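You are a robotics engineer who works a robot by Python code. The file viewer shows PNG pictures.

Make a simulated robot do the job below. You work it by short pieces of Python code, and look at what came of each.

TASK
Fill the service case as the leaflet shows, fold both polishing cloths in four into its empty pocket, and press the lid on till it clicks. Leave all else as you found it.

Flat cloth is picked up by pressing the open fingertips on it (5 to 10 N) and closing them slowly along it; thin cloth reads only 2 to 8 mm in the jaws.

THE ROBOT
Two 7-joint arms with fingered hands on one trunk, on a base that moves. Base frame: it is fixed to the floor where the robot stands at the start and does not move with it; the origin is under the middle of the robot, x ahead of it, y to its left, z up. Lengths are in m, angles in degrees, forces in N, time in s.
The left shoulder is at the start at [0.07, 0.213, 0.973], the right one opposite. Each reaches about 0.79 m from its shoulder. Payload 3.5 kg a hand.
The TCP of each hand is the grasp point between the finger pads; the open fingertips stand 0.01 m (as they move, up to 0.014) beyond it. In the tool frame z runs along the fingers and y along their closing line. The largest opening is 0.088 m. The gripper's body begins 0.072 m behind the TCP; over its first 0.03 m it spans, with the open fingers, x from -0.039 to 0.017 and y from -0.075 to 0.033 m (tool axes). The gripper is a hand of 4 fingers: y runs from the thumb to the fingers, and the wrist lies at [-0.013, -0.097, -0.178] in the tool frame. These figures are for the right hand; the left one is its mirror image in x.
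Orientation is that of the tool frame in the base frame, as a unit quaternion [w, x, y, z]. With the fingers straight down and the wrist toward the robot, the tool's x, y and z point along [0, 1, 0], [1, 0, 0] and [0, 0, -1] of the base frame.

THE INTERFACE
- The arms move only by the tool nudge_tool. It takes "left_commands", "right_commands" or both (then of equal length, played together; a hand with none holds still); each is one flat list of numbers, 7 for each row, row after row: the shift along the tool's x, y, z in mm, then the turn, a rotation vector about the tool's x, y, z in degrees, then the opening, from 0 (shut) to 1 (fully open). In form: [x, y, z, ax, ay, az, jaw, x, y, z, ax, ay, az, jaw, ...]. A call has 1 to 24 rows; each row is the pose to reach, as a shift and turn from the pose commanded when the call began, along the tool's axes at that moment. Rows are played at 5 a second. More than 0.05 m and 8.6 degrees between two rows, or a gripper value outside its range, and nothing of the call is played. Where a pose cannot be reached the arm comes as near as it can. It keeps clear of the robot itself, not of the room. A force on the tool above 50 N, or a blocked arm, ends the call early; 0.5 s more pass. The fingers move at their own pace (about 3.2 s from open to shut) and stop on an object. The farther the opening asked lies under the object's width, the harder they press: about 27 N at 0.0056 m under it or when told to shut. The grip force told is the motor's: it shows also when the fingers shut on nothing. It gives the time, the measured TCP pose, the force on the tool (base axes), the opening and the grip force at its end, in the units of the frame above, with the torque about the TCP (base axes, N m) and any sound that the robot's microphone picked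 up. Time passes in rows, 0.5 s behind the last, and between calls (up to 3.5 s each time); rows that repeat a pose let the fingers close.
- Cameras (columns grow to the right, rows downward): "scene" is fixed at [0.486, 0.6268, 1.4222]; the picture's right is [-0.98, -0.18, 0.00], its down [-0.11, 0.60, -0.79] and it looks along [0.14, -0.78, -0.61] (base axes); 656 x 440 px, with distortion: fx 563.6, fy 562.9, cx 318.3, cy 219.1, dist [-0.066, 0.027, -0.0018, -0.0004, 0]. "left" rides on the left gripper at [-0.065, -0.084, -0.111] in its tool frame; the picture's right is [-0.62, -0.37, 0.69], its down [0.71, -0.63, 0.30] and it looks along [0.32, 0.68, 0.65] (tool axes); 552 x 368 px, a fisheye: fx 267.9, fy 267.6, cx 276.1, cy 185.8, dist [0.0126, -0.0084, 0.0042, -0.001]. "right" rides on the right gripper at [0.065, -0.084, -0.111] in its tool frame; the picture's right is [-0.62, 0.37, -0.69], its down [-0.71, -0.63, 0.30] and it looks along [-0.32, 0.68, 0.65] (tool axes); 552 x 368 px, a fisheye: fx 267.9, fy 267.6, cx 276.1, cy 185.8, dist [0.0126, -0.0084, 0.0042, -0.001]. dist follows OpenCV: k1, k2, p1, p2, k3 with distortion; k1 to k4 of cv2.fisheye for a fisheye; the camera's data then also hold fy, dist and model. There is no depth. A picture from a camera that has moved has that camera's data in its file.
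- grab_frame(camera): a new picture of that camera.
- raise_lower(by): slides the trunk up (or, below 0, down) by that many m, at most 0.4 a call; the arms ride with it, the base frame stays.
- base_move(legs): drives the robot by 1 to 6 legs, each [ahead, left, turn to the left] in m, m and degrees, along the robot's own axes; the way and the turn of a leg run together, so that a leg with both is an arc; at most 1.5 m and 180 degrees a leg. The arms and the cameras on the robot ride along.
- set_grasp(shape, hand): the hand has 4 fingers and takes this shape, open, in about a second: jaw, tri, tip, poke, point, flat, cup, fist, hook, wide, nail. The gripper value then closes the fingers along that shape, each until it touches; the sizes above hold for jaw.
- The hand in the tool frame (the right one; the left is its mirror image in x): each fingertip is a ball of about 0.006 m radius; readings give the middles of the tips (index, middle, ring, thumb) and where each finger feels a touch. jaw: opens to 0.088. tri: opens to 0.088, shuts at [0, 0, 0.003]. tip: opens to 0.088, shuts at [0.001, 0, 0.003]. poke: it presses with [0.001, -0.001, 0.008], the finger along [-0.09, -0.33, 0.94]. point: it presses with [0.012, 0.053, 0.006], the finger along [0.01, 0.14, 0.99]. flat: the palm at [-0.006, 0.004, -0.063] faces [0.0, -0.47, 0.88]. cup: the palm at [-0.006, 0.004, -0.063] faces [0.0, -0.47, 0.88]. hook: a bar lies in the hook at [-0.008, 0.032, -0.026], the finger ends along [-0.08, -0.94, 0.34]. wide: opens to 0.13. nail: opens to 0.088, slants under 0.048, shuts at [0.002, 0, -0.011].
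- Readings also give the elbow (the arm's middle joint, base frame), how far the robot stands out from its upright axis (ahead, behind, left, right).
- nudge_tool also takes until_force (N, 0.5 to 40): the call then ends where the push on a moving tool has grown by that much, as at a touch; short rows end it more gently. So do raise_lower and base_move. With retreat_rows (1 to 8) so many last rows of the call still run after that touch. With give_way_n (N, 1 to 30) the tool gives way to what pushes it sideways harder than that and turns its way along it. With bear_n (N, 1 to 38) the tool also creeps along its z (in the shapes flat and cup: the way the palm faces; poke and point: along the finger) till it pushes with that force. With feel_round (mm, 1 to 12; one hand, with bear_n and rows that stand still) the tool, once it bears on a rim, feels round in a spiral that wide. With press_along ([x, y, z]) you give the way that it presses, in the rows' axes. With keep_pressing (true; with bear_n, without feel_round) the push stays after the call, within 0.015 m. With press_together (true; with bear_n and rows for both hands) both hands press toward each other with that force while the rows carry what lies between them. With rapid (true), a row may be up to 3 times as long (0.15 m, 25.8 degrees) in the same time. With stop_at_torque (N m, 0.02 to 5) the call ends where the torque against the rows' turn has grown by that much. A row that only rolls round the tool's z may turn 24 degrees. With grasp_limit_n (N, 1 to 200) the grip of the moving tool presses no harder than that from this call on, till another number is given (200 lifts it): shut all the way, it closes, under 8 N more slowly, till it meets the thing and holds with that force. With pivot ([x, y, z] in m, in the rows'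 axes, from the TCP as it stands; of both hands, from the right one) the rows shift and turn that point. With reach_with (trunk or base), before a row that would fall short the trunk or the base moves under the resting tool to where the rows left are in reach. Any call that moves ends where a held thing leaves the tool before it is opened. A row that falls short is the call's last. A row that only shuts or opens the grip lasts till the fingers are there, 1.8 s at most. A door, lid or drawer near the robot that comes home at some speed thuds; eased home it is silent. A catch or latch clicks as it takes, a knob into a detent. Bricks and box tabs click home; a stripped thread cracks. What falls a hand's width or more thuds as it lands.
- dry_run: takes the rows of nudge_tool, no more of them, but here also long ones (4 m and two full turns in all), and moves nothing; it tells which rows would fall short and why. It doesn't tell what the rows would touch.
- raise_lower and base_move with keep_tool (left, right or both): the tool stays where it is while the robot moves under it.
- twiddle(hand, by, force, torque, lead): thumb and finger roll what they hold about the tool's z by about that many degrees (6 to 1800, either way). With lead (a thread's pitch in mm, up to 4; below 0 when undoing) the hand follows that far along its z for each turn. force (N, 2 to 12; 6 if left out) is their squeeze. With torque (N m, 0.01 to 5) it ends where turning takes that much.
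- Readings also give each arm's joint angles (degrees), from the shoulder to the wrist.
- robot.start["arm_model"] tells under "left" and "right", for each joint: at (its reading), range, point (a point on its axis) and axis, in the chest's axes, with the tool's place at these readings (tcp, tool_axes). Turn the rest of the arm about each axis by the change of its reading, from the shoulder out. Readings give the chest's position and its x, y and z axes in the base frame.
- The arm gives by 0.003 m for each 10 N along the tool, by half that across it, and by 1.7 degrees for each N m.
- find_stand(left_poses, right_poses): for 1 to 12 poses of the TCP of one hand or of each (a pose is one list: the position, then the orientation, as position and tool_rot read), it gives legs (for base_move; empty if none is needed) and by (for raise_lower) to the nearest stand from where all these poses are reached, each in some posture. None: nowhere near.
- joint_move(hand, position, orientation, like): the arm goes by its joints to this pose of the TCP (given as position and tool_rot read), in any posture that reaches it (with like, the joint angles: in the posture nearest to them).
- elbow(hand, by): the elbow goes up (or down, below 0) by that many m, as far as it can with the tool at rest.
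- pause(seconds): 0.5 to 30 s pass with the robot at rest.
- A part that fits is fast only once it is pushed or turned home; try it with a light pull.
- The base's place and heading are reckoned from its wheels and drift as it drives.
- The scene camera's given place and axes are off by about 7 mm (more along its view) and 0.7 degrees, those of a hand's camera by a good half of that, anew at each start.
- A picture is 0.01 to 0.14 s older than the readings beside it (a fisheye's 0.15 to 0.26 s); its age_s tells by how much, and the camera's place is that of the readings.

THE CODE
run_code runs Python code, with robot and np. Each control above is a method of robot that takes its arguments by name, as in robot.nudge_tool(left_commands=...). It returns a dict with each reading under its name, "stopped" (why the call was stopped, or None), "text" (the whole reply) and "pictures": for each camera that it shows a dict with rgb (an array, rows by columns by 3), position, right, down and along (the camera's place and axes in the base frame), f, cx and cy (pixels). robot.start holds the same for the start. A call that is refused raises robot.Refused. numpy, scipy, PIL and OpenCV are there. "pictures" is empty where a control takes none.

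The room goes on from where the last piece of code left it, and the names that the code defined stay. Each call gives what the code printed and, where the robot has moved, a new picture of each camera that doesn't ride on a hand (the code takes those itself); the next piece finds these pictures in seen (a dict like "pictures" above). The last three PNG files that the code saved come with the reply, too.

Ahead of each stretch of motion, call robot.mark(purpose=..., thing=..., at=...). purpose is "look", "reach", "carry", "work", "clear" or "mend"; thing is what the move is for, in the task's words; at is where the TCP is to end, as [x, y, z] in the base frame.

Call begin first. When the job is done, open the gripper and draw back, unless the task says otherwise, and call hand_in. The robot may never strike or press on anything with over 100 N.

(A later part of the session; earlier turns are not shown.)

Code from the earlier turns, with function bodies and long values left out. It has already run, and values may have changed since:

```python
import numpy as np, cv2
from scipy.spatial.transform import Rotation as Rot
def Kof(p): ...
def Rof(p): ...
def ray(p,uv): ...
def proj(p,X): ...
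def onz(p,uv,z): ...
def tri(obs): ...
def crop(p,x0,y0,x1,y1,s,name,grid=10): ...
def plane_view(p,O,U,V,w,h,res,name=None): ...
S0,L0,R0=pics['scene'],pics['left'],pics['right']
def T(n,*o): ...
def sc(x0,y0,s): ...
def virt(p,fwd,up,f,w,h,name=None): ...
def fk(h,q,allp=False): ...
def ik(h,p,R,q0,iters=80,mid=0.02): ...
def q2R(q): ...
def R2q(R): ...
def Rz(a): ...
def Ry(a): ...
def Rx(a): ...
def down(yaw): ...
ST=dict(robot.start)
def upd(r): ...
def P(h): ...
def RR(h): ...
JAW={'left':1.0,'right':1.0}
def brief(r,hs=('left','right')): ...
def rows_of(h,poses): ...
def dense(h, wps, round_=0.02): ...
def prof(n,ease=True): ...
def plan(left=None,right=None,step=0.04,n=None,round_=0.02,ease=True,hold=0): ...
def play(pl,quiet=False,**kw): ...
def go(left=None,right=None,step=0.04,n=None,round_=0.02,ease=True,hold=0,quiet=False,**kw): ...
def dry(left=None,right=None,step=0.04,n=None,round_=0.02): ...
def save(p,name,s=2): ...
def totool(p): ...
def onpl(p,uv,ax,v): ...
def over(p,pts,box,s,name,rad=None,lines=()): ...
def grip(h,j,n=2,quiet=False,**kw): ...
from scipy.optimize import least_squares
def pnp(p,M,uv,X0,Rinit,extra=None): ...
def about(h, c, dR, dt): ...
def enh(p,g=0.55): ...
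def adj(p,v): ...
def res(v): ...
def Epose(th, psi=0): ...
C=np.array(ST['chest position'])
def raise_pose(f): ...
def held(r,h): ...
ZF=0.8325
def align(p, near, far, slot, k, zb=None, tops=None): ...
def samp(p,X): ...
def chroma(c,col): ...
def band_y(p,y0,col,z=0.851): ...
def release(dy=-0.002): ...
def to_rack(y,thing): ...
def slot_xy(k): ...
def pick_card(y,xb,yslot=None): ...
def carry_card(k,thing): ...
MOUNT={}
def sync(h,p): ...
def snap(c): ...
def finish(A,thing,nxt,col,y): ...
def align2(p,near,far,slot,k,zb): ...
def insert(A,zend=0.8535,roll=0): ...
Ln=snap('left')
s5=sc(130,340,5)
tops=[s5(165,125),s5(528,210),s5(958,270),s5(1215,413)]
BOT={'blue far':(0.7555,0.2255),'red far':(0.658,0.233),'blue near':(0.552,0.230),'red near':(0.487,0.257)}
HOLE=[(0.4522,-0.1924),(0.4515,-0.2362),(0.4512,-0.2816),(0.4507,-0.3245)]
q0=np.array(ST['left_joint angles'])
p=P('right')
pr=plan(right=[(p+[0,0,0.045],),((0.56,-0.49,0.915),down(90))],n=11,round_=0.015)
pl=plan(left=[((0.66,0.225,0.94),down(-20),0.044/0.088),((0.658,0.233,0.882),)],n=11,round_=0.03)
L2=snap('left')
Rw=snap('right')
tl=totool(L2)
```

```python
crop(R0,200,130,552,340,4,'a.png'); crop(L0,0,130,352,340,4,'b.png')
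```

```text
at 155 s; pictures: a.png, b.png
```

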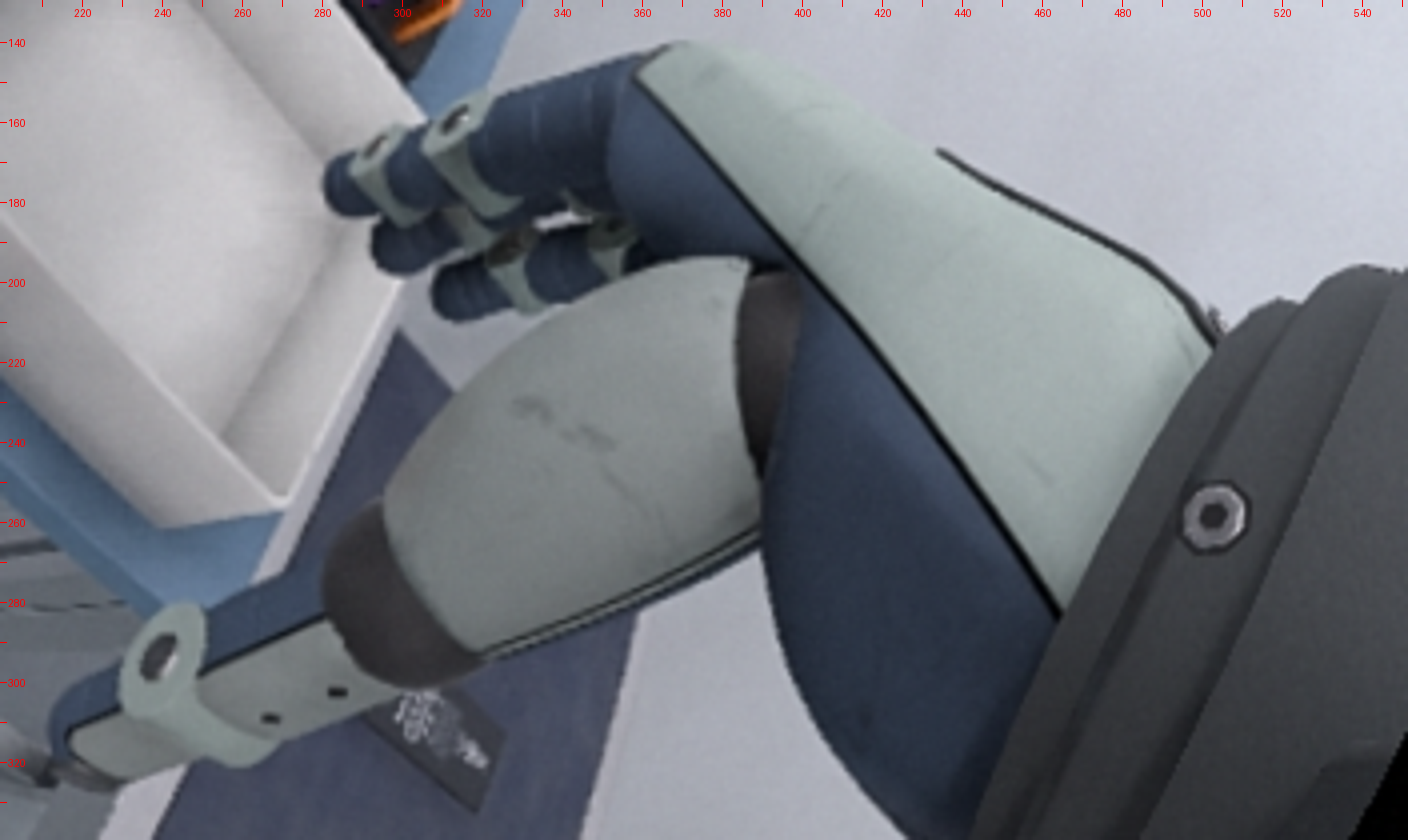

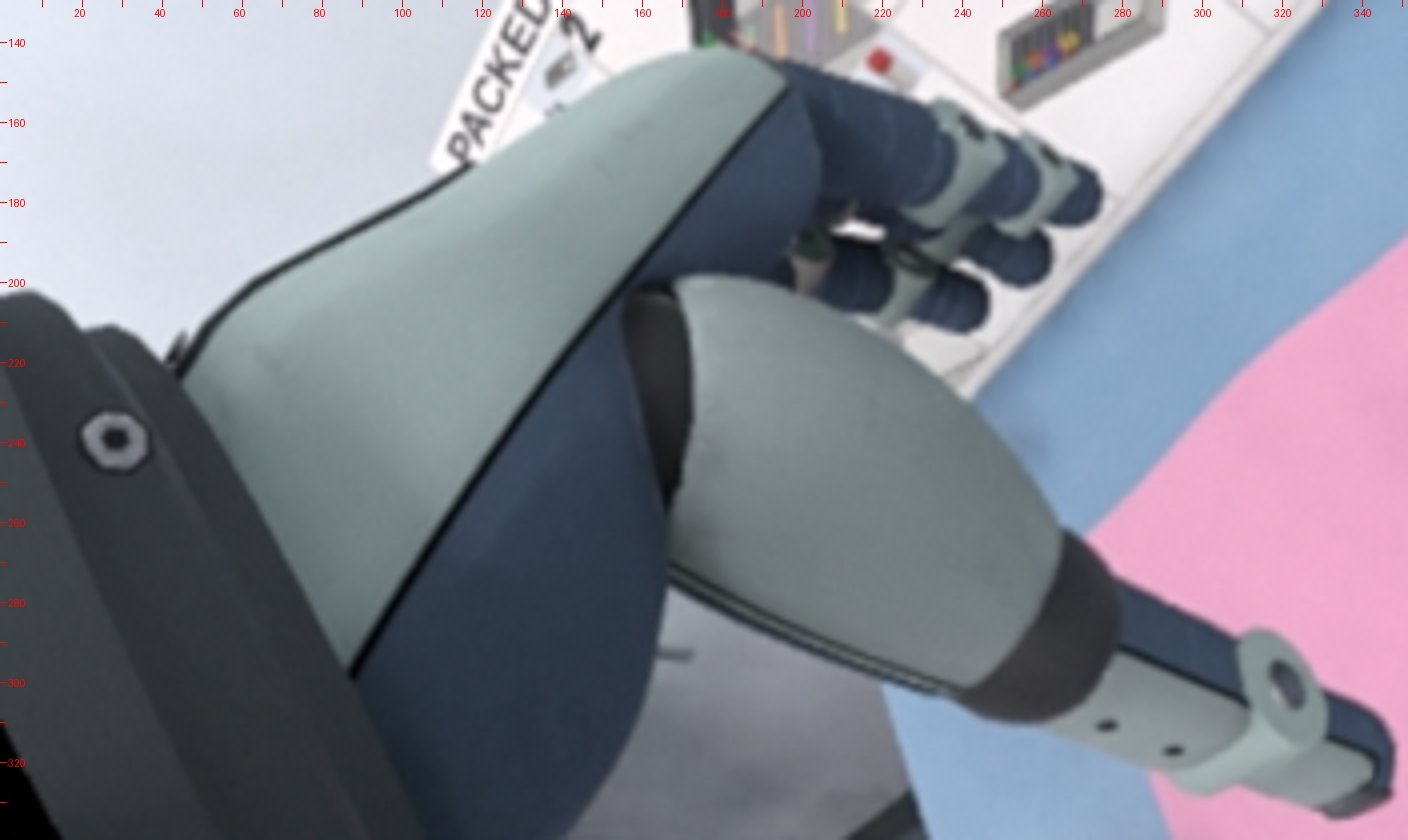

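```python
fr=sc(200,130,4); fl=sc(0,130,4)
F_=[((158,657),(1287,686),0.008),((271,718),(1173,750),0.001),((337,691),(1106,725),0.001),((455,121),(970,127),0.014),((375,149),(1048,154),0.0125),((637,78),(787,90),0.017),((1060,617),(353,676),0.016),((748,259),(676,279),0.012),((72,730),(1372,768),0.006),((383,501),(1063,528),0.008),((938,151),(468,168),0.004)]
def cam_tool(h,base):
    q=dict(base); q['position']=MOUNT[h][0].copy(); q['right'],q['down'],q['along']=MOUNT[h][1]; return q
tR=cam_tool('right',R0); tL=cam_tool('left',L0)
X3=np.array([onpl(tR,fr(*a),0,x)[0] for a,_,x in F_])*[-1,1,1]; U=np.array([fl(*b_) for _,b_,_ in F_])
def res(v): return np.r_[((proj(adj(tL,v),X3)-U)/1.0).ravel(),v[:3]/0.003,v[3:]/0.006]
s=least_squares(res,np.zeros(6),x_scale=0.001); LV=s.x; print(LV,np.round(s.fun[:-6],1))
def fixL(p):
    t=adj(tL,LV); q=dict(p); q['position']=p['tcp']+p['R']@t['position']
    for k in('right','down','along'): q[k]=p['R']@t[k]
    return q
L2f,Lnf=fixL(L2),fixL(Ln)
over(totool(L2f),L2['tips'][[0,1,3]],(235,150,395,310),5,'a.png',0.006)
print(tri([(Lnf,(343,352)),(L2f,(342.5,187.5))]), tri([(Lnf,(305,334.5)),(L2f,(264.5,168))]))
for z in (0.845,0.85): print(z,onz(L2f,[(335,234),(481.8,326.5),(264.5,168)],z))
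print('bottom',onz(L2f,[(363,242.5)],0.80))
```

```text
[ 0.0028  0.0039  0.0004 -0.     -0.0022  0.0065] [-0.2 -0.2 -0.1  0.2 -0.2 -0.   0.5  1.   1.1  1.4  0.2 -0.7 -0.7  1.2 -0.1 -0.   0.1 -2.6 -1.7  0.1  1.5 -1. ]
(array([0.7034, 0.1928, 0.8033]), [array([0.9, 0.2]), array([-1.8,  0.3])]) (array([0.7572, 0.2108, 0.8495]), [array([2.2, 0. ]), array([-4.,  1.])])
0.845 [[0.6589 0.2236 0.845 ]
 [0.5527 0.2228 0.845 ]
 [0.7587 0.2084 0.845 ]]
0.85 [[0.6556 0.2228 0.85  ]
 [0.5531 0.2221 0.85  ]
 [0.752  0.2082 0.85  ]]
bottom [[0.6607 0.2234 0.8   ]]
at 155 s; pictures: a.png
```

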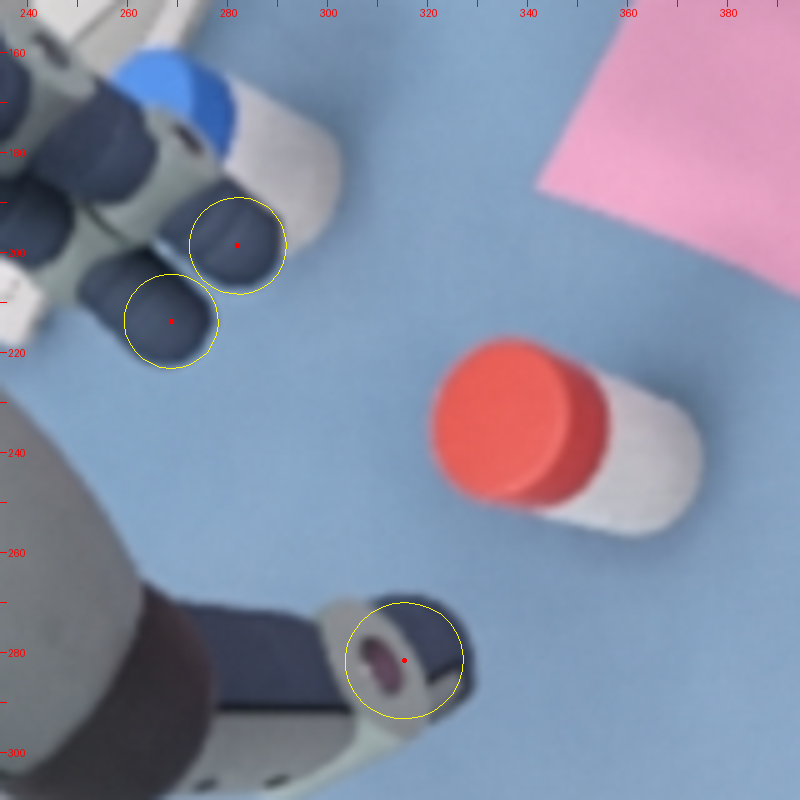

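```python
def snapL(): return fixL(snap('left'))
def pick_bottle(x,y,yaw,z=0.8405):
    r=go(left=[((x,y,0.862),down(yaw)),((x,y,z),)],n=6,round_=0.006,until_force=4)
    if r['stopped']: return None
    r=grip('left',0,n=2,grasp_limit_n=9); return r
r=pick_bottle(0.659,0.2235,-20)
L3=snapL(); crop(L3,215,150,395,330,5,'a.png')
```

```text
t 157.0 stopped: None
left [0.6587 0.2226 0.8407] ypr [-20.    0.1   0.2] F [0.1, 0.1, -0.1] T [-0.01, 0.0, -0.01] w 0.0429 g 0.0 q [147.4, 70.5, 23.8, 112.6, 38.5, -0.8, -72.7]
   left joints allow a turn about the tool's z of : [190.0, -260.0]
t 159.3 stopped: None
left [0.6585 0.2231 0.8404] ypr [-20.    0.1   0.2] F [0.0, 0.0, -0.1] T [0.0, -0.02, 0.0] w 0.0152 g 6.7 q [147.4, 70.6, 23.7, 112.5, 38.5, -0.9, -72.9]
   left_mean force : [0.02, 0.04, 0.03]
   left_touch : [[-0.0051, 0.0097, 0.0032], [0.0065, 0.01, 0.0038], None, [-0.0007, -0.01, 0.0025]]
   right_mean force : [-0.31, 0.13, 0.56]
   left joints allow a turn about the tool's z of : [190.0, -260.0]
[[[-0.0074, 0.0125, 0.0031], [0.0066, 0.0136, 0.0038], [0.0214, -0.0055, -0.0511], [-0.0014, -0.0151, 0.0025]]]
at 159 s; pictures: scene, a.png
```

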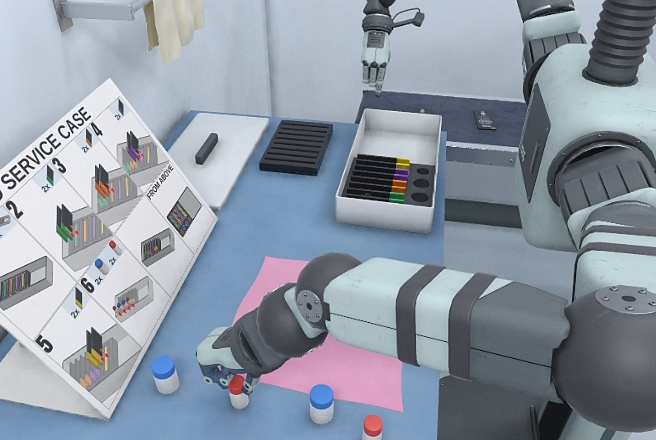

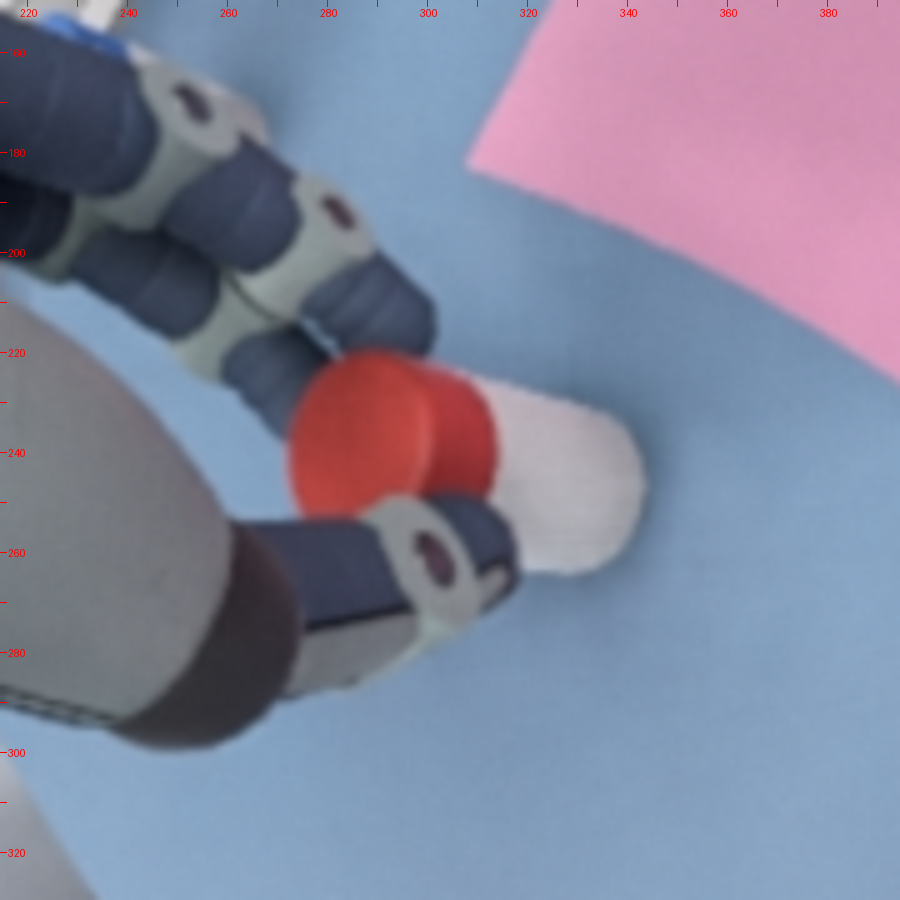

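```python
def carry_bottle(k,thing,off=(0,0)):
    hx,hy=np.array(HOLE[k])+off; robot.mark(purpose='carry',thing=thing,at=[hx,hy,0.853])
    p=P('left')
    r=go(left=[((p[0],p[1],0.915),),((0.5*(p[0]+hx)+0.03,0.5*(p[1]+hy),0.92),Rot.from_matrix([RR('left'),down(-90)]).mean().as_matrix()),((hx,hy,0.915),down(-90)),((hx,hy,0.881),)],step=0.045,round_=0.02); print(ST['left_fingertips'])
    L=snapL(); Rr=snap('right'); crop(enh(L,0.7),245,160,425,330,7,'a.png'); crop(enh(Rr,0.7),170,0,310,110,8,'b.png'); return L,Rr
L4,Rr4=carry_bottle(3,'first red bottle')
```

```text
t 164.1 stopped: None
left [ 0.4485 -0.3242  0.8823] ypr [-90.2  -0.1  -0.1] F [0.4, 0.1, 0.2] T [0.0, 0.04, -0.02] w 0.0137 g 8.9 q [130.7, -10.0, 69.3, 111.3, 18.9, -3.9, -47.9]
   left_touch : [[-0.0051, 0.0085, 0.0032], [0.0055, 0.0085, 0.0033], None, [0.0003, -0.011, 0.0022]]
   left joints allow a turn about the tool's z of : [60.0, -20.0]
[[-0.007, 0.0118, 0.003], [0.0089, 0.0121, 0.0023], [0.0213, -0.003, -0.0547], [-0.0003, -0.0147, 0.0034]]
at 164 s; pictures: scene, a.png, b.png
```

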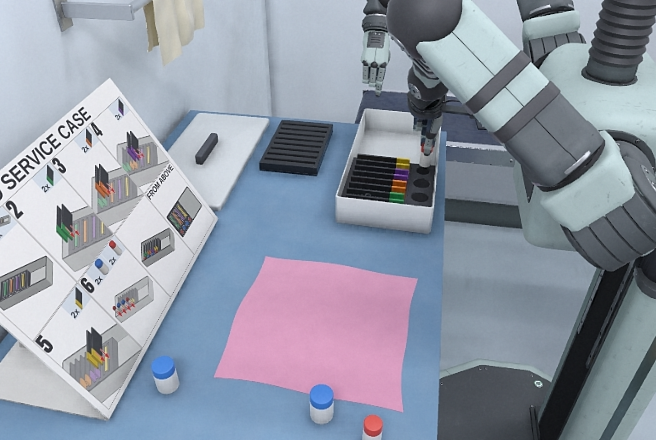

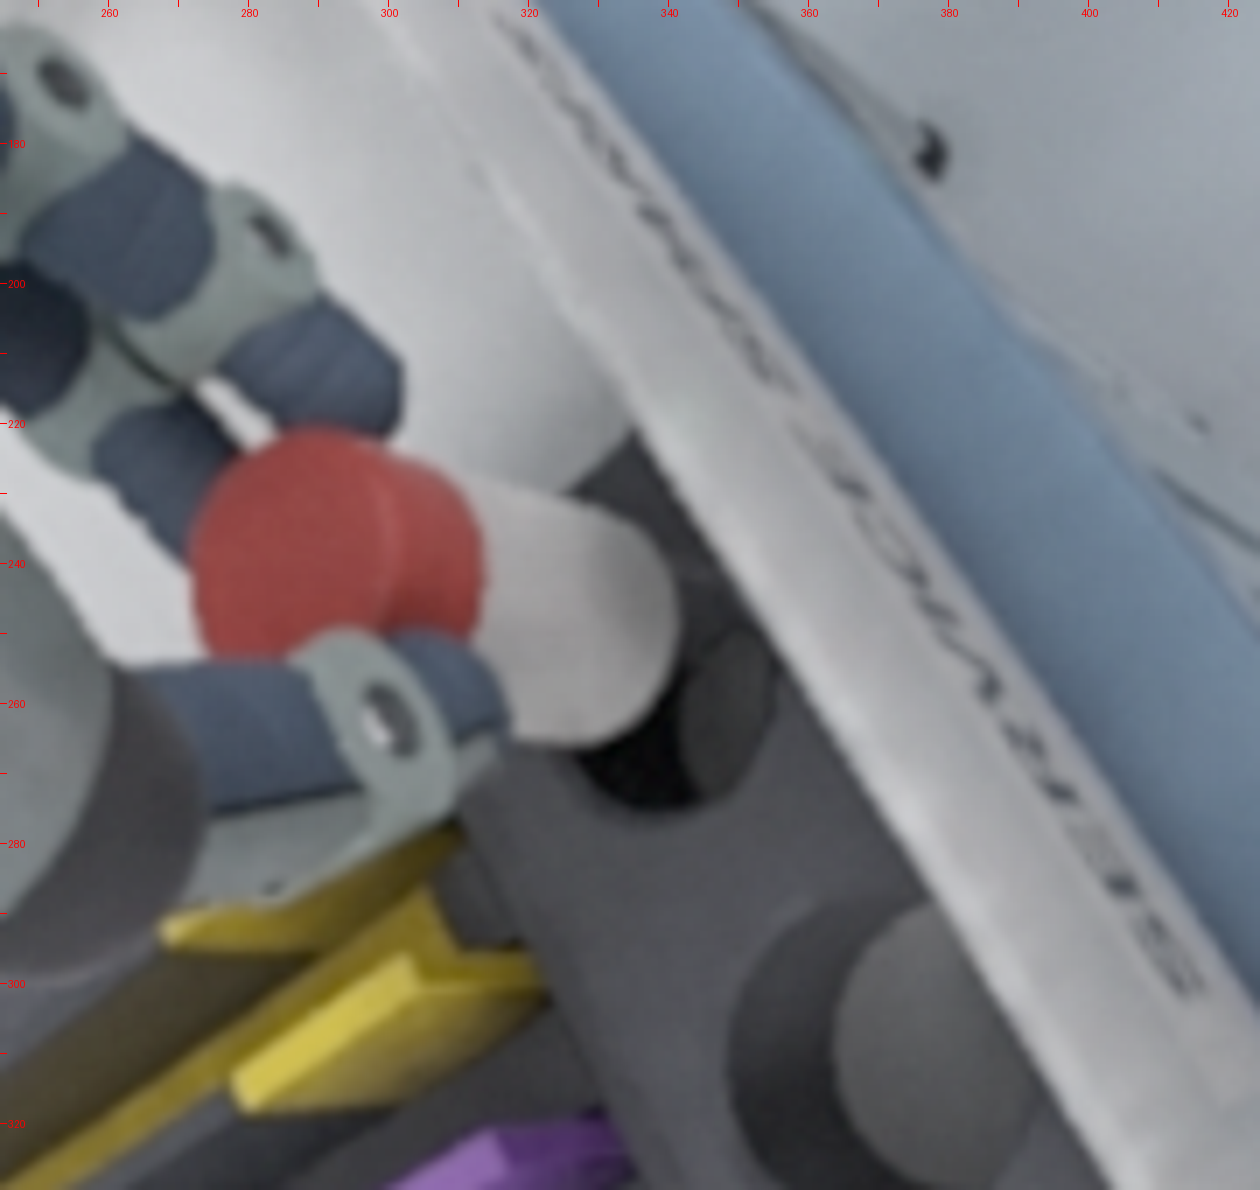

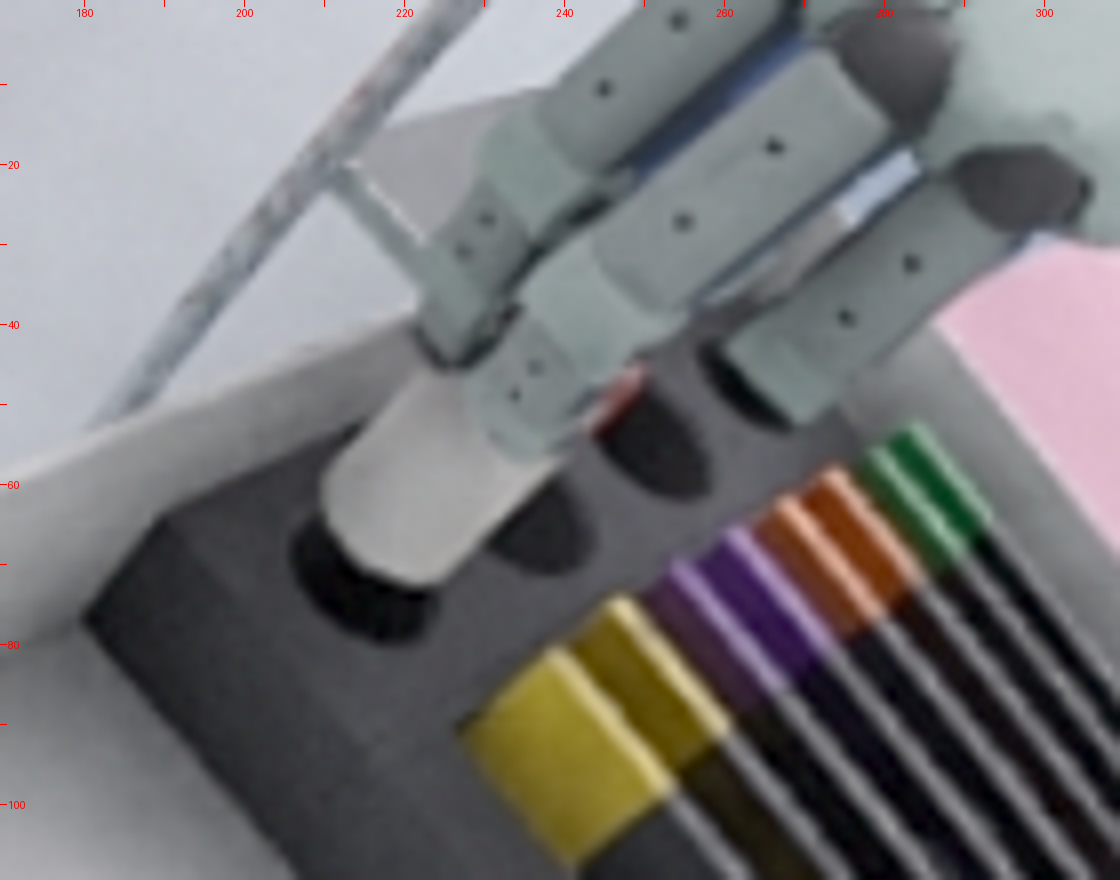

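```python
la=sc(245,160,7); rb_=sc(170,0,8)
def circ(p,uv,z,r=None):
    X=onz(p,uv,z)[:,:2]
    f=(lambda v:np.linalg.norm(X-v[:2],axis=1)-(v[2] if r is None else r))
    c0=X.mean(0); 
    best=None
    for d in ((0.005,0),(-0.005,0),(0,0.005),(0,-0.005)):
        s=least_squares(f,np.r_[c0+d,0.012],x_scale=0.001)
        if best is None or s.cost<best.cost: best=s
    return best.x if r is None else np.r_[best.x[:2],np.sqrt(2*best.cost/len(X))]
def offset(L,Rr,lh,lb,rh,rb,rH,rB):
    hl=circ(L,lh,ZF,rH); hr=circ(Rr,rh,ZF,rH); print('hole L',hl,circ(L,lh,ZF),'R',hr)
    out=[]
    for dz in np.arange(0.0,0.02,0.0005):
        a=circ(L,lb,ZF+dz,rB)[:2]-hl[:2]; b_=circ(Rr,rb,ZF+dz,rB)[:2]-hr[:2]; out.append((np.linalg.norm(a-b_),dz,a,b_))
    e,dz,a,b_=min(out,key=lambda t:t[0]); print('dz',dz,'L',a,'R',b_,'free radius',circ(L,lb,ZF+dz)[2],circ(Rr,rb,ZF+dz)[2]); 
    print('bottle foot in left frame rel TCP',np.r_[a+hl[:2],ZF+dz]-L['tcp'])
    return (a+b_)/2,dz
lh=[la(*u) for u in [(580,762),(610,795),(660,812),(710,800),(750,765),(772,715),(775,670)]]
lb=[la(*u) for u in [(600,503),(640,528),(668,565),(680,615),(672,670),(645,715),(600,742),(570,747)]]
rh=[rb_(*u) for u in [(312,515),(292,545),(300,585),(335,625),(380,645),(420,640),(440,610)]]
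rb=[rb_(*u) for u in [(322,480),(322,510),(338,545),(370,574),(405,586),(435,585)]]
d,dz=offset(L4,Rr4,lh,lb,rh,rb,0.0117,0.0105)
print('card tops',onz(L4,[la(405,965),la(497,1138)],0.852))
```

```text
hole L [ 0.4517 -0.318   0.0002] [ 0.4515 -0.3185  0.0121] R [ 0.4506 -0.3262  0.0008]
dz 0.013000000000000001 L [-0.002 -0.005] R [-0.0024 -0.0055] free radius 0.011624016901579947 0.01102458682988668
bottle foot in left frame rel TCP [-0.      0.0008 -0.0369]
card tops [[ 0.4805 -0.3057  0.852 ]
 [ 0.4803 -0.2865  0.852 ]]
at 164 s; pictures: none, as the robot has not moved
```

```python
def put_bottle(d,dz,zend=0.844):
    p=P('left'); t=np.array([p[0]-d[0],p[1]-d[1]]); R=RR('left')
    z1=p[2]-dz+0.005
    pl=[(np.r_[t,(p[2]+z1)/2],R,0.0),(np.r_[t,z1],R,0.0)]+[(np.r_[t,z1+(zend-z1)*u],R,0.0) for u in prof(7)]
    r=play({'left':pl},until_force=3); print(ST['left_fingertips'])
    L=snapL(); Rr=snap('right'); crop(enh(L,0.7),245,160,425,330,5,'a.png'); crop(enh(Rr,0.7),170,0,310,110,7,'b.png'); return r
r=put_bottle(d,dz)
```

```text
t 166.4 stopped: None
left [ 0.4507 -0.3196  0.844 ] ypr [-90.3  -0.1  -0.1] F [0.3, 0.2, 0.4] T [-0.02, 0.02, -0.03] w 0.0141 g 9.1 q [126.3, -12.0, 64.8, 111.7, 16.7, 1.1, -50.8]
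   left_touch : [[-0.0046, 0.0094, 0.0027], [0.0055, 0.0096, 0.0036], None, [0.0006, -0.0117, 0.0035]]
   left joints allow a turn about the tool's z of : [50.0, -20.0]
[[-0.007, 0.0118, 0.003], [0.0089, 0.0121, 0.0023], [0.0213, -0.003, -0.0547], [-0.0003, -0.0147, 0.0034]]
at 166 s; pictures: scene, a.png, b.png
```

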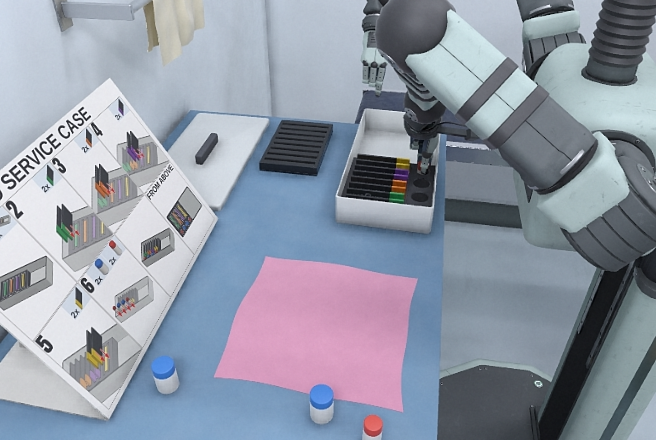

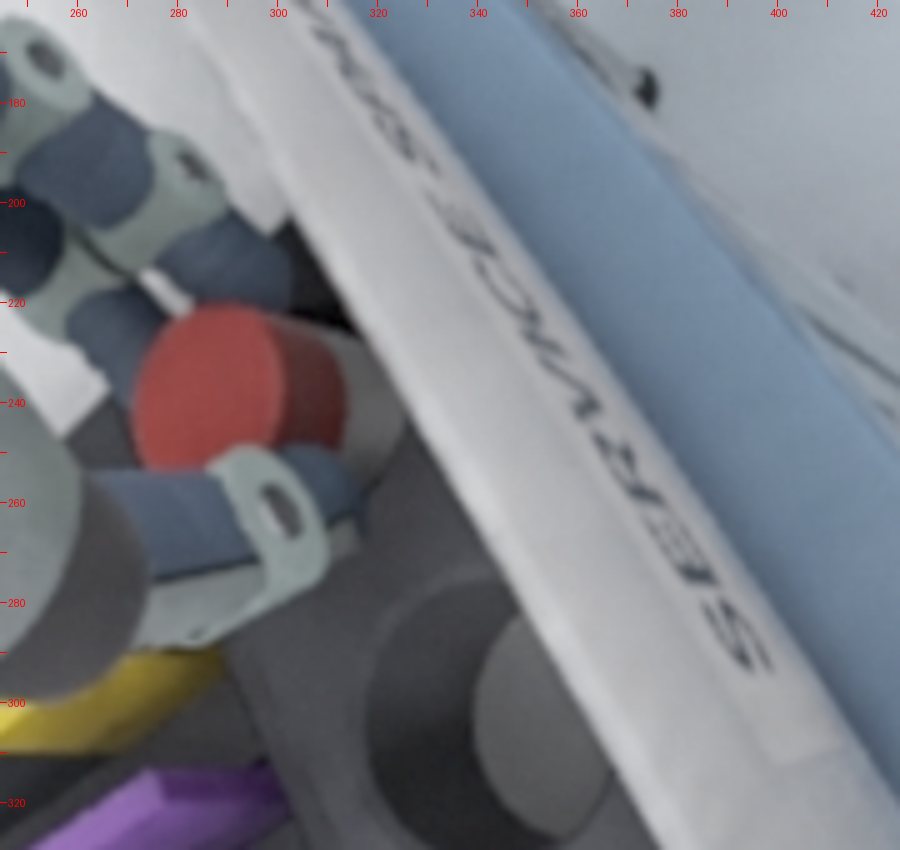

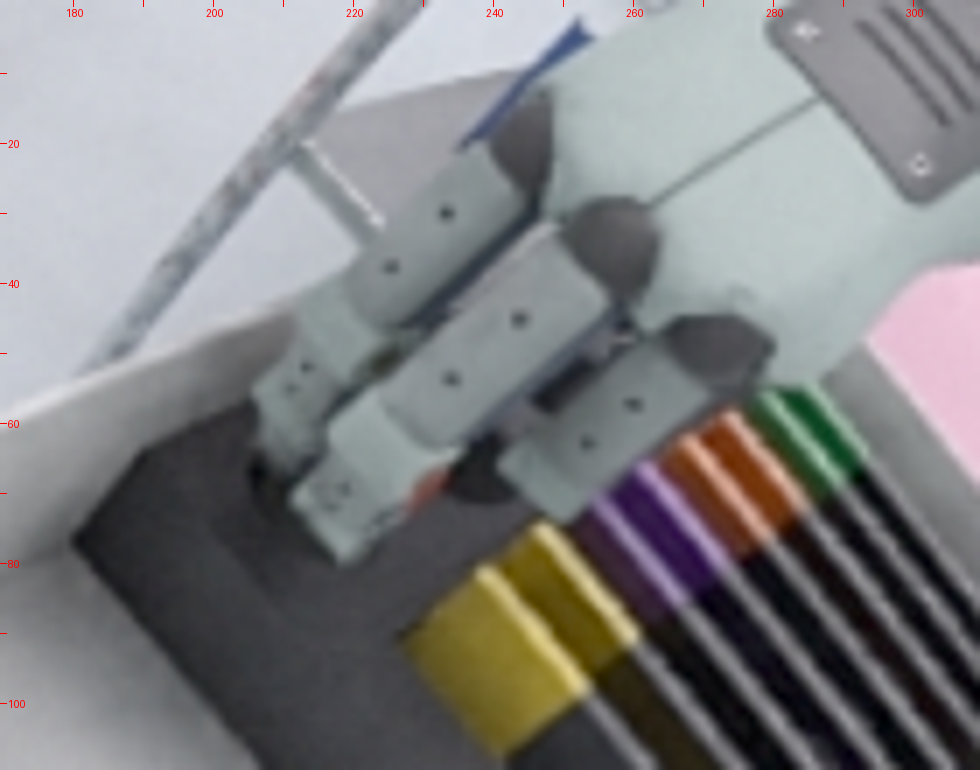

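```python
def to_bottle(x,y,yaw,jaw,thing,prev,jrel=0.036):
    robot.mark(purpose='clear',thing=prev,at=list(P('left')+[0,0,0.05]))
    grip('left',jrel/0.088,n=1,quiet=True)
    robot.mark(purpose='reach',thing=thing,at=[x,y,0.8405])
    p=P('left')
    w=[(p+[0,0,0.058],),((0.5*(p[0]+x)+0.03,0.5*(p[1]+y),0.91),Rot.from_matrix([RR('left'),down(yaw)]).mean().as_matrix(),jaw/0.088),((x,y,0.905),down(yaw)),((x,y,0.878),)]
    r=go(left=w,step=0.048,round_=0.02)
    L=snapL(); crop(L,235,150,415,320,6,'a.png'); return L
L5=to_bottle(0.756,0.211,-30,0.048,'first blue bottle','first red bottle')
Rr=snap('right'); crop(enh(Rr,0.7),170,0,310,110,7,'b.png')
```

```text
t 172.7 stopped: None
left [0.7561 0.2108 0.8782] ypr [-30.2   0.2  -0.1] F [0.1, 0.2, -0.2] T [-0.04, -0.01, -0.02] w 0.0474 g 0.0 q [132.5, 50.0, 29.8, 86.1, 25.8, -23.0, -74.4]
   left joints allow a turn about the tool's z of : [80.0, -130.0]
at 173 s; pictures: scene, a.png, b.png
```

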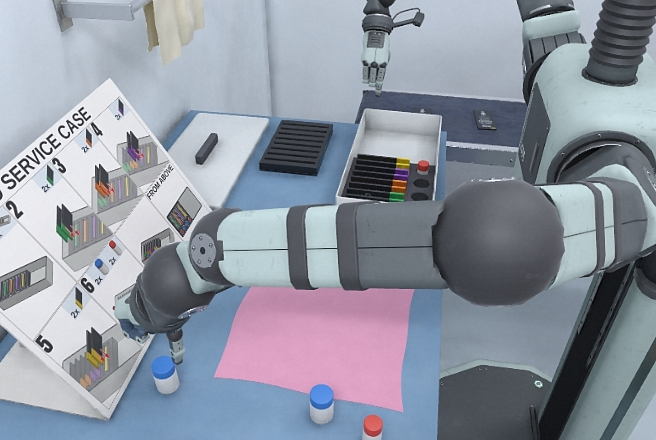

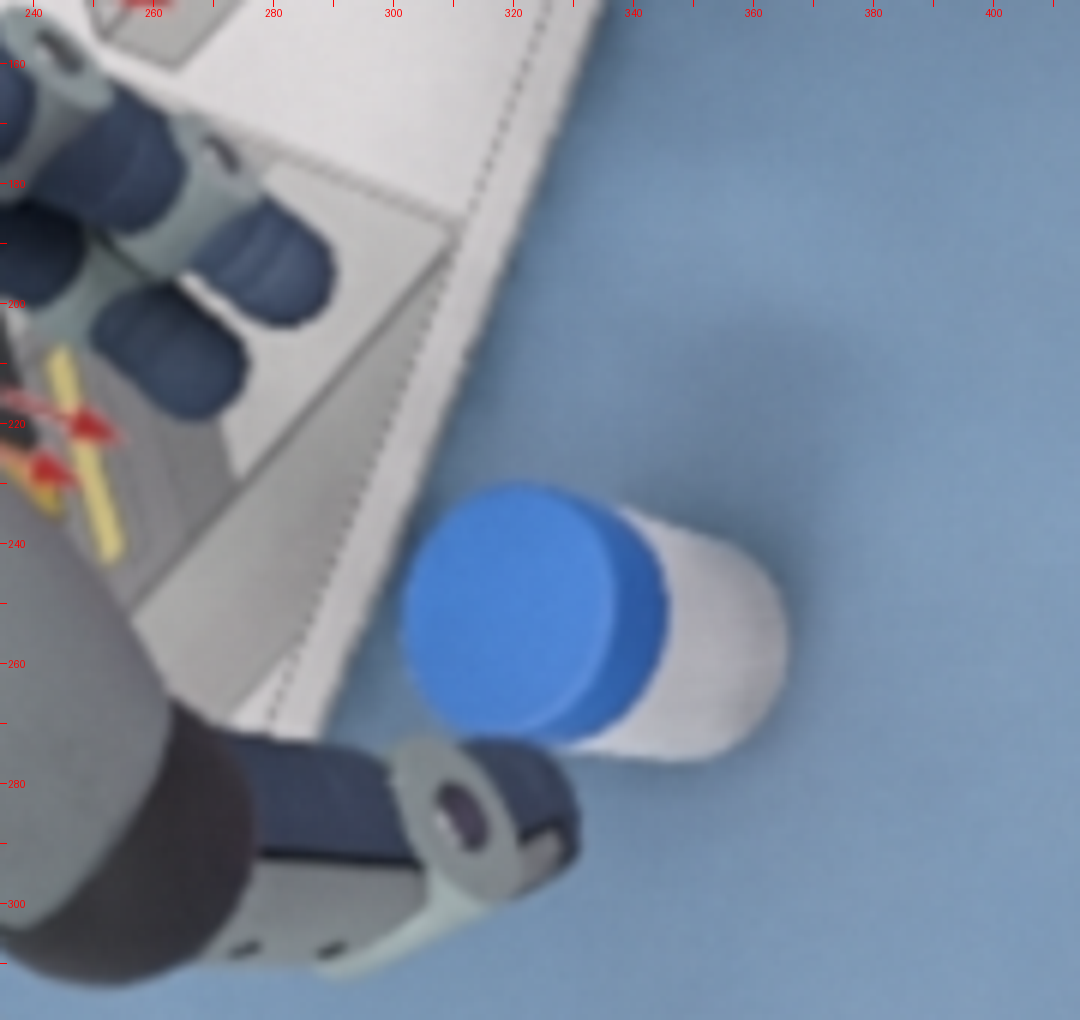

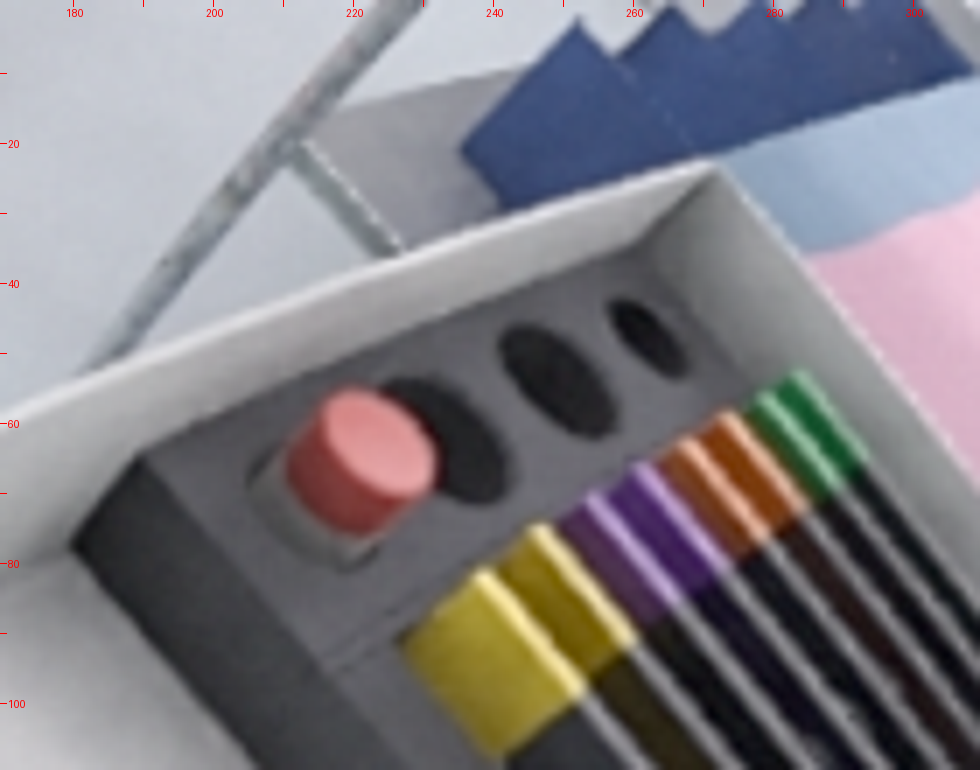

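```python
l6=sc(235,150,6)
top=[l6(*u) for u in [(402,620),(420,545),(465,498),(520,482),(570,505),(605,555),(615,610),(600,670),(555,718),(500,732),(440,712),(412,670)]]
bot=[l6(*u) for u in [(735,543),(770,580),(789,640),(780,695),(745,742),(690,762)]]
for z in (0.843,0.846,0.849): print(z,circ(L5,top,z),circ(L5,bot,z-0.043,0.014))
r7=sc(170,0,7)
RH={2:[r7(*u) for u in [(380,385),(410,376),(450,385),(490,420),(512,465),(505,497),(475,505),(445,495)]],
    1:[r7(*u) for u in [(498,345),(520,323),(560,335),(600,375),(617,420),(595,440),(550,420),(512,380)]],
    0:[r7(*u) for u in [(608,310),(625,297),(655,312),(682,345),(689,372),(672,379),(640,360),(617,332)]]}
for k in RH: print(k,circ(Rr,RH[k],ZF))
cx_,cy_,_=circ(L5,top,0.846)
if pick_bottle(cx_,cy_,-30): L6,Rr6=carry_bottle(2,'first blue bottle',off=(0.0005,0.0055))
```

```text
0.843 [0.7615 0.2148 0.0143] [0.7603 0.215  0.0006]
0.846 [0.7594 0.2145 0.014 ] [0.7589 0.2148 0.0005]
0.849 [0.7572 0.2141 0.0137] [0.7575 0.2145 0.0004]
2 [ 0.4511 -0.2834  0.0152]
1 [ 0.4516 -0.2386  0.0149]
0 [ 0.4527 -0.1962  0.0114]
t 174.8 stopped: None
left [0.7588 0.2145 0.8398] ypr [-29.6  -0.3   0. ] F [0.3, 0.1, 0.0] T [-0.01, 0.03, -0.02] w 0.0474 g 0.0 q [127.1, 50.5, 29.4, 85.6, 21.2, -19.6, -74.9]
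   left joints allow a turn about the tool's z of : [70.0, -130.0]
t 176.9 stopped: None
left [0.7589 0.2144 0.8401] ypr [-29.7  -0.3   0. ] F [0.3, 0.0, -0.1] T [-0.02, 0.02, -0.02] w 0.0211 g 6.4 q [127.2, 50.5, 29.4, 85.6, 21.2, -19.7, -74.9]
   left_mean force : [0.24, 0.04, 0.03]
   left_touch : [[-0.005, 0.0124, 0.0039], [0.0069, 0.0132, 0.0026], None, [0.0012, -0.0144, 0.0028]]
   right_mean force : [-0.49, -0.13, 0.55]
   left joints allow a turn about the tool's z of : [70.0, -130.0]
[[[-0.0073, 0.0164, 0.0033], [0.0078, 0.0166, 0.0029], [0.0213, -0.0067, -0.051], [0.0005, -0.0188, 0.0027]]]
t 181.4 stopped: None
left [ 0.451  -0.2755  0.8804] ypr [-90.1  -0.1   0.1] F [0.1, 0.2, -0.1] T [-0.01, 0.01, -0.01] w 0.0207 g 6.3 q [132.4, -2.3, 65.9, 120.6, 16.6, -1.6, -50.0]
   left_touch : [[-0.0061, 0.0112, 0.0031], [0.0053, 0.0129, 0.0036], None, [0.0008, -0.0133, 0.0031]]
   left joints allow a turn about the tool's z of : [80.0, -40.0]
[[-0.007, 0.0152, 0.003], [0.0069, 0.0173, 0.0041], [0.0211, -0.0026, -0.0546], [0.0005, -0.0188, 0.0027]]
at 181 s; pictures: scene, a.png, b.png
```

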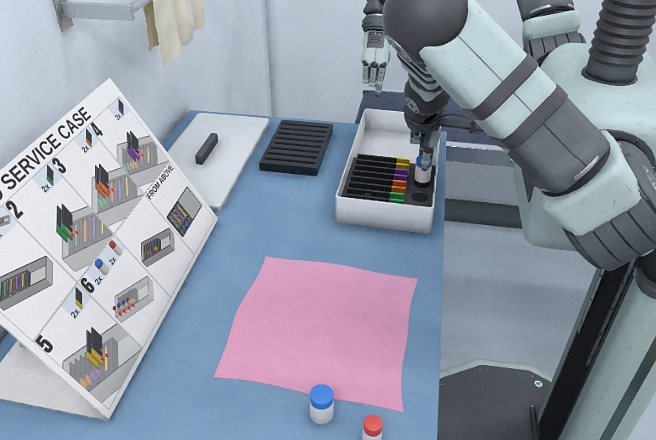

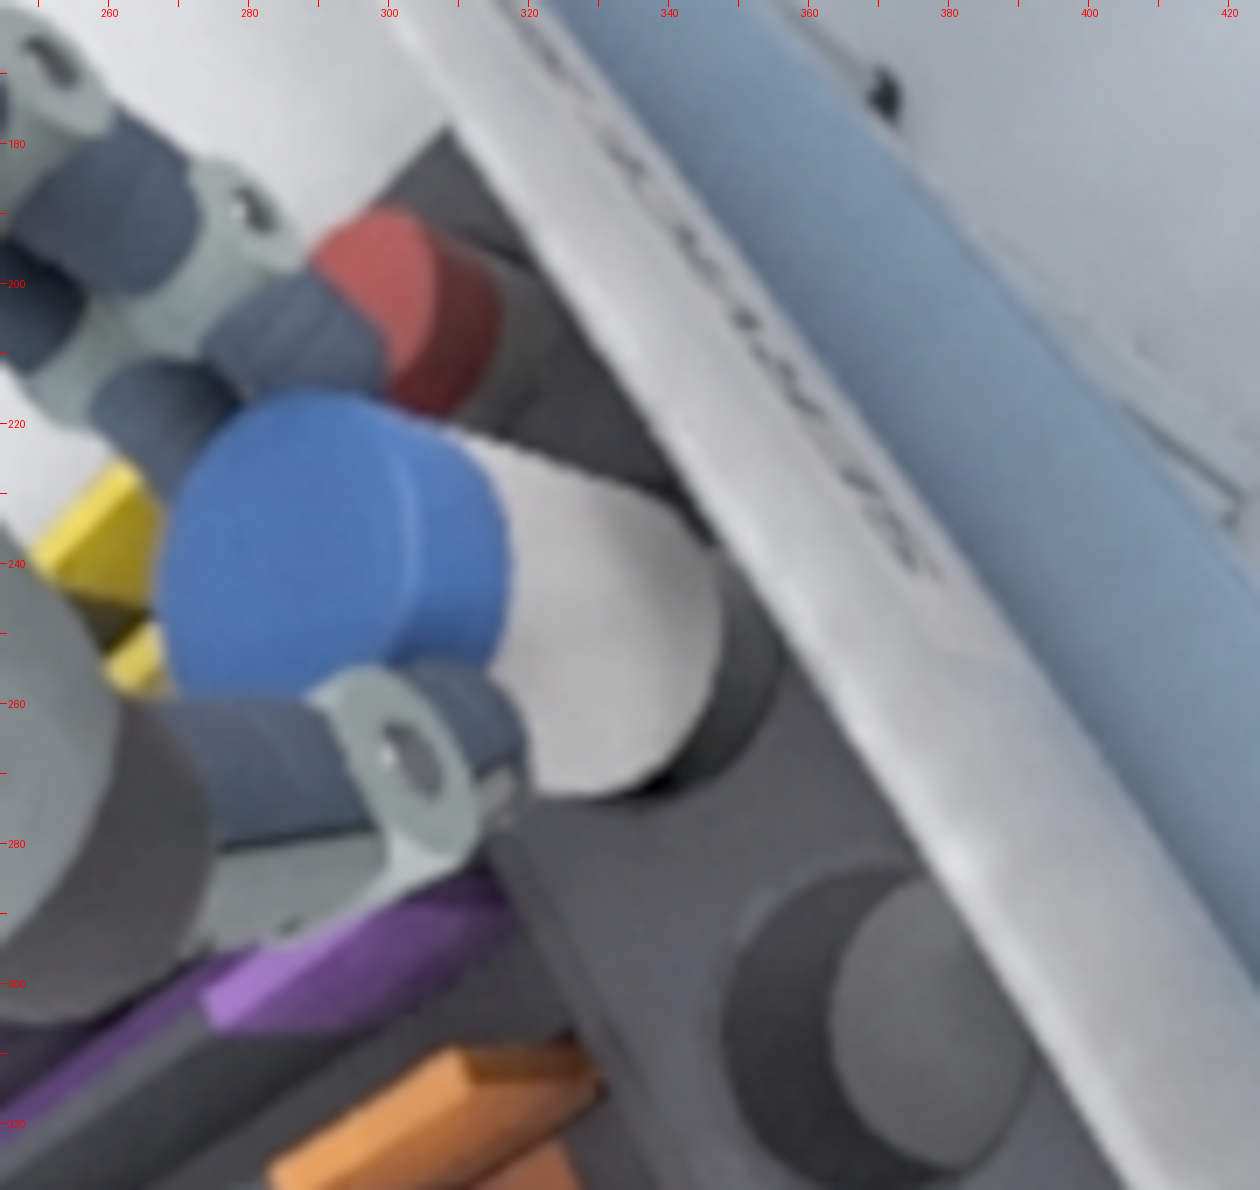

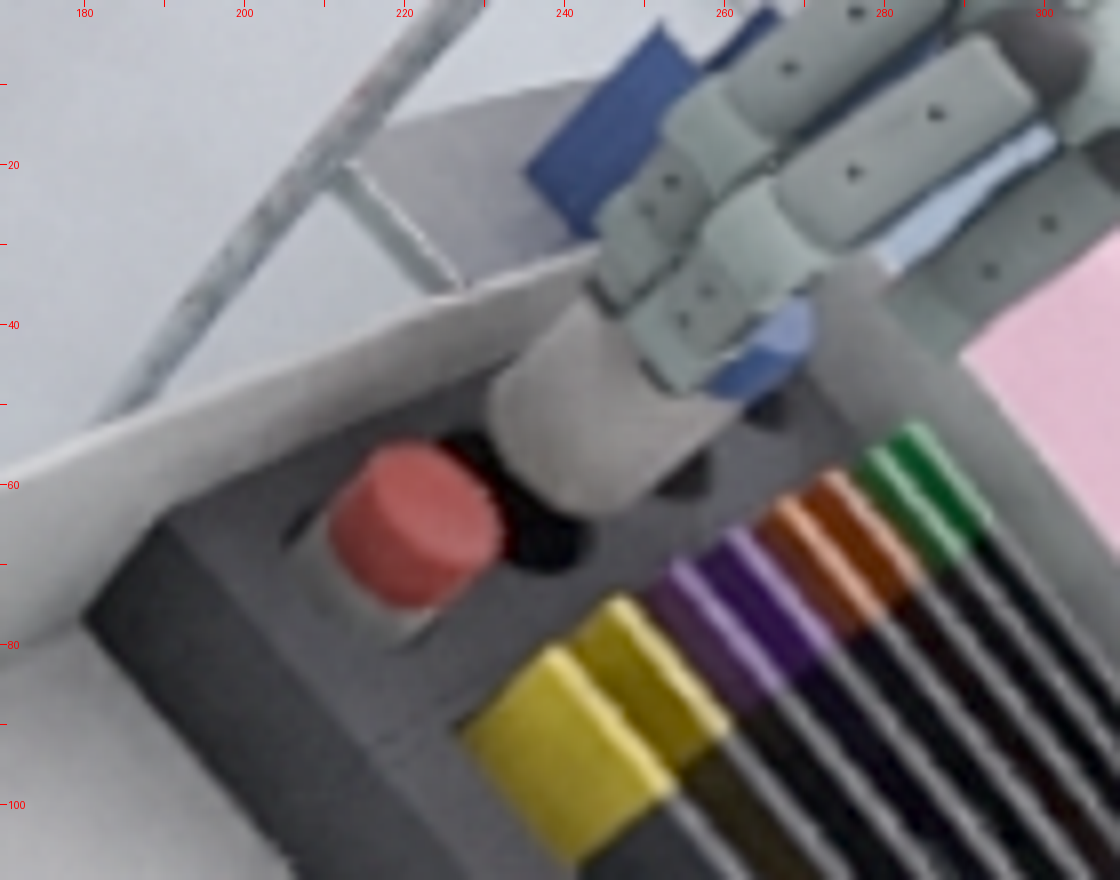

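```python
lh=[la(*u) for u in [(600,802),(650,803),(700,785),(745,745),(775,690),(782,655)]]
lb=[la(*u) for u in [(650,497),(690,527),(715,575),(724,625),(712,690),(680,750),(635,787),(590,797)]]
rb=[rb_(*u) for u in [(490,405),(492,432),(512,470),(550,502),(590,516),(622,510)]]
print('hole2 in L',circ(L6,[la(*u) for u in [(722,1040),(735,965),(775,905),(830,872),(890,865),(745,1120),(800,1178)]],ZF))
d,dz=offset(L6,Rr6,lh,lb,RH[2],rb,0.0151,0.0143)
```

```text
hole2 in L [ 0.4545 -0.2293  0.0152]
hole L [ 0.453  -0.2734  0.0002] [ 0.453  -0.275   0.0165] R [ 0.4511 -0.2842  0.0003]
dz 0.0125 L [-0.001   0.0015] R [-0.0011  0.0017] free radius 0.014719367296125552 0.013612244579655704
bottle foot in left frame rel TCP [-0.0001  0.003  -0.0356]
at 181 s; pictures: none, as the robot has not moved
```

```python
r=put_bottle(np.array([-0.0014,0.0018]),dz,zend=0.852)
if not r['stopped']:
    import shutil; shutil.copy('a.png','c.png')
    dry(left=[(P('left')+[0,0,0.058],),((0.53,-0.03,0.91),down(-68)),((0.553,0.2225,0.905),down(-45)),((0.553,0.2225,0.84),)],n=24)
```

```text
t 183.5 stopped: None
left [ 0.452  -0.2777  0.853 ] ypr [-90.1  -0.1   0.1] F [0.1, 0.2, -0.1] T [-0.03, 0.02, -0.01] w 0.0207 g 6.2 q [128.8, -4.9, 63.1, 119.9, 15.3, 2.2, -52.1]
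   left_touch : [[-0.0045, 0.0118, 0.0029], [0.0067, 0.0128, 0.0042], None, [0.0011, -0.0137, 0.0028]]
   left joints allow a turn about the tool's z of : [70.0, -30.0]
[[-0.007, 0.0152, 0.003], [0.0078, 0.017, 0.0042], [0.0211, -0.0026, -0.0546], [0.0005, -0.0188, 0.0027]]
every row is in reach
left fingertips at the last pose, as now bent (base frame): [[0.557, 0.207, 0.835], [0.569, 0.216, 0.834], [0.564, 0.239, 0.893], [0.538, 0.236, 0.835]]
at 184 s; pictures: scene, a.png, b.png, c.png
```

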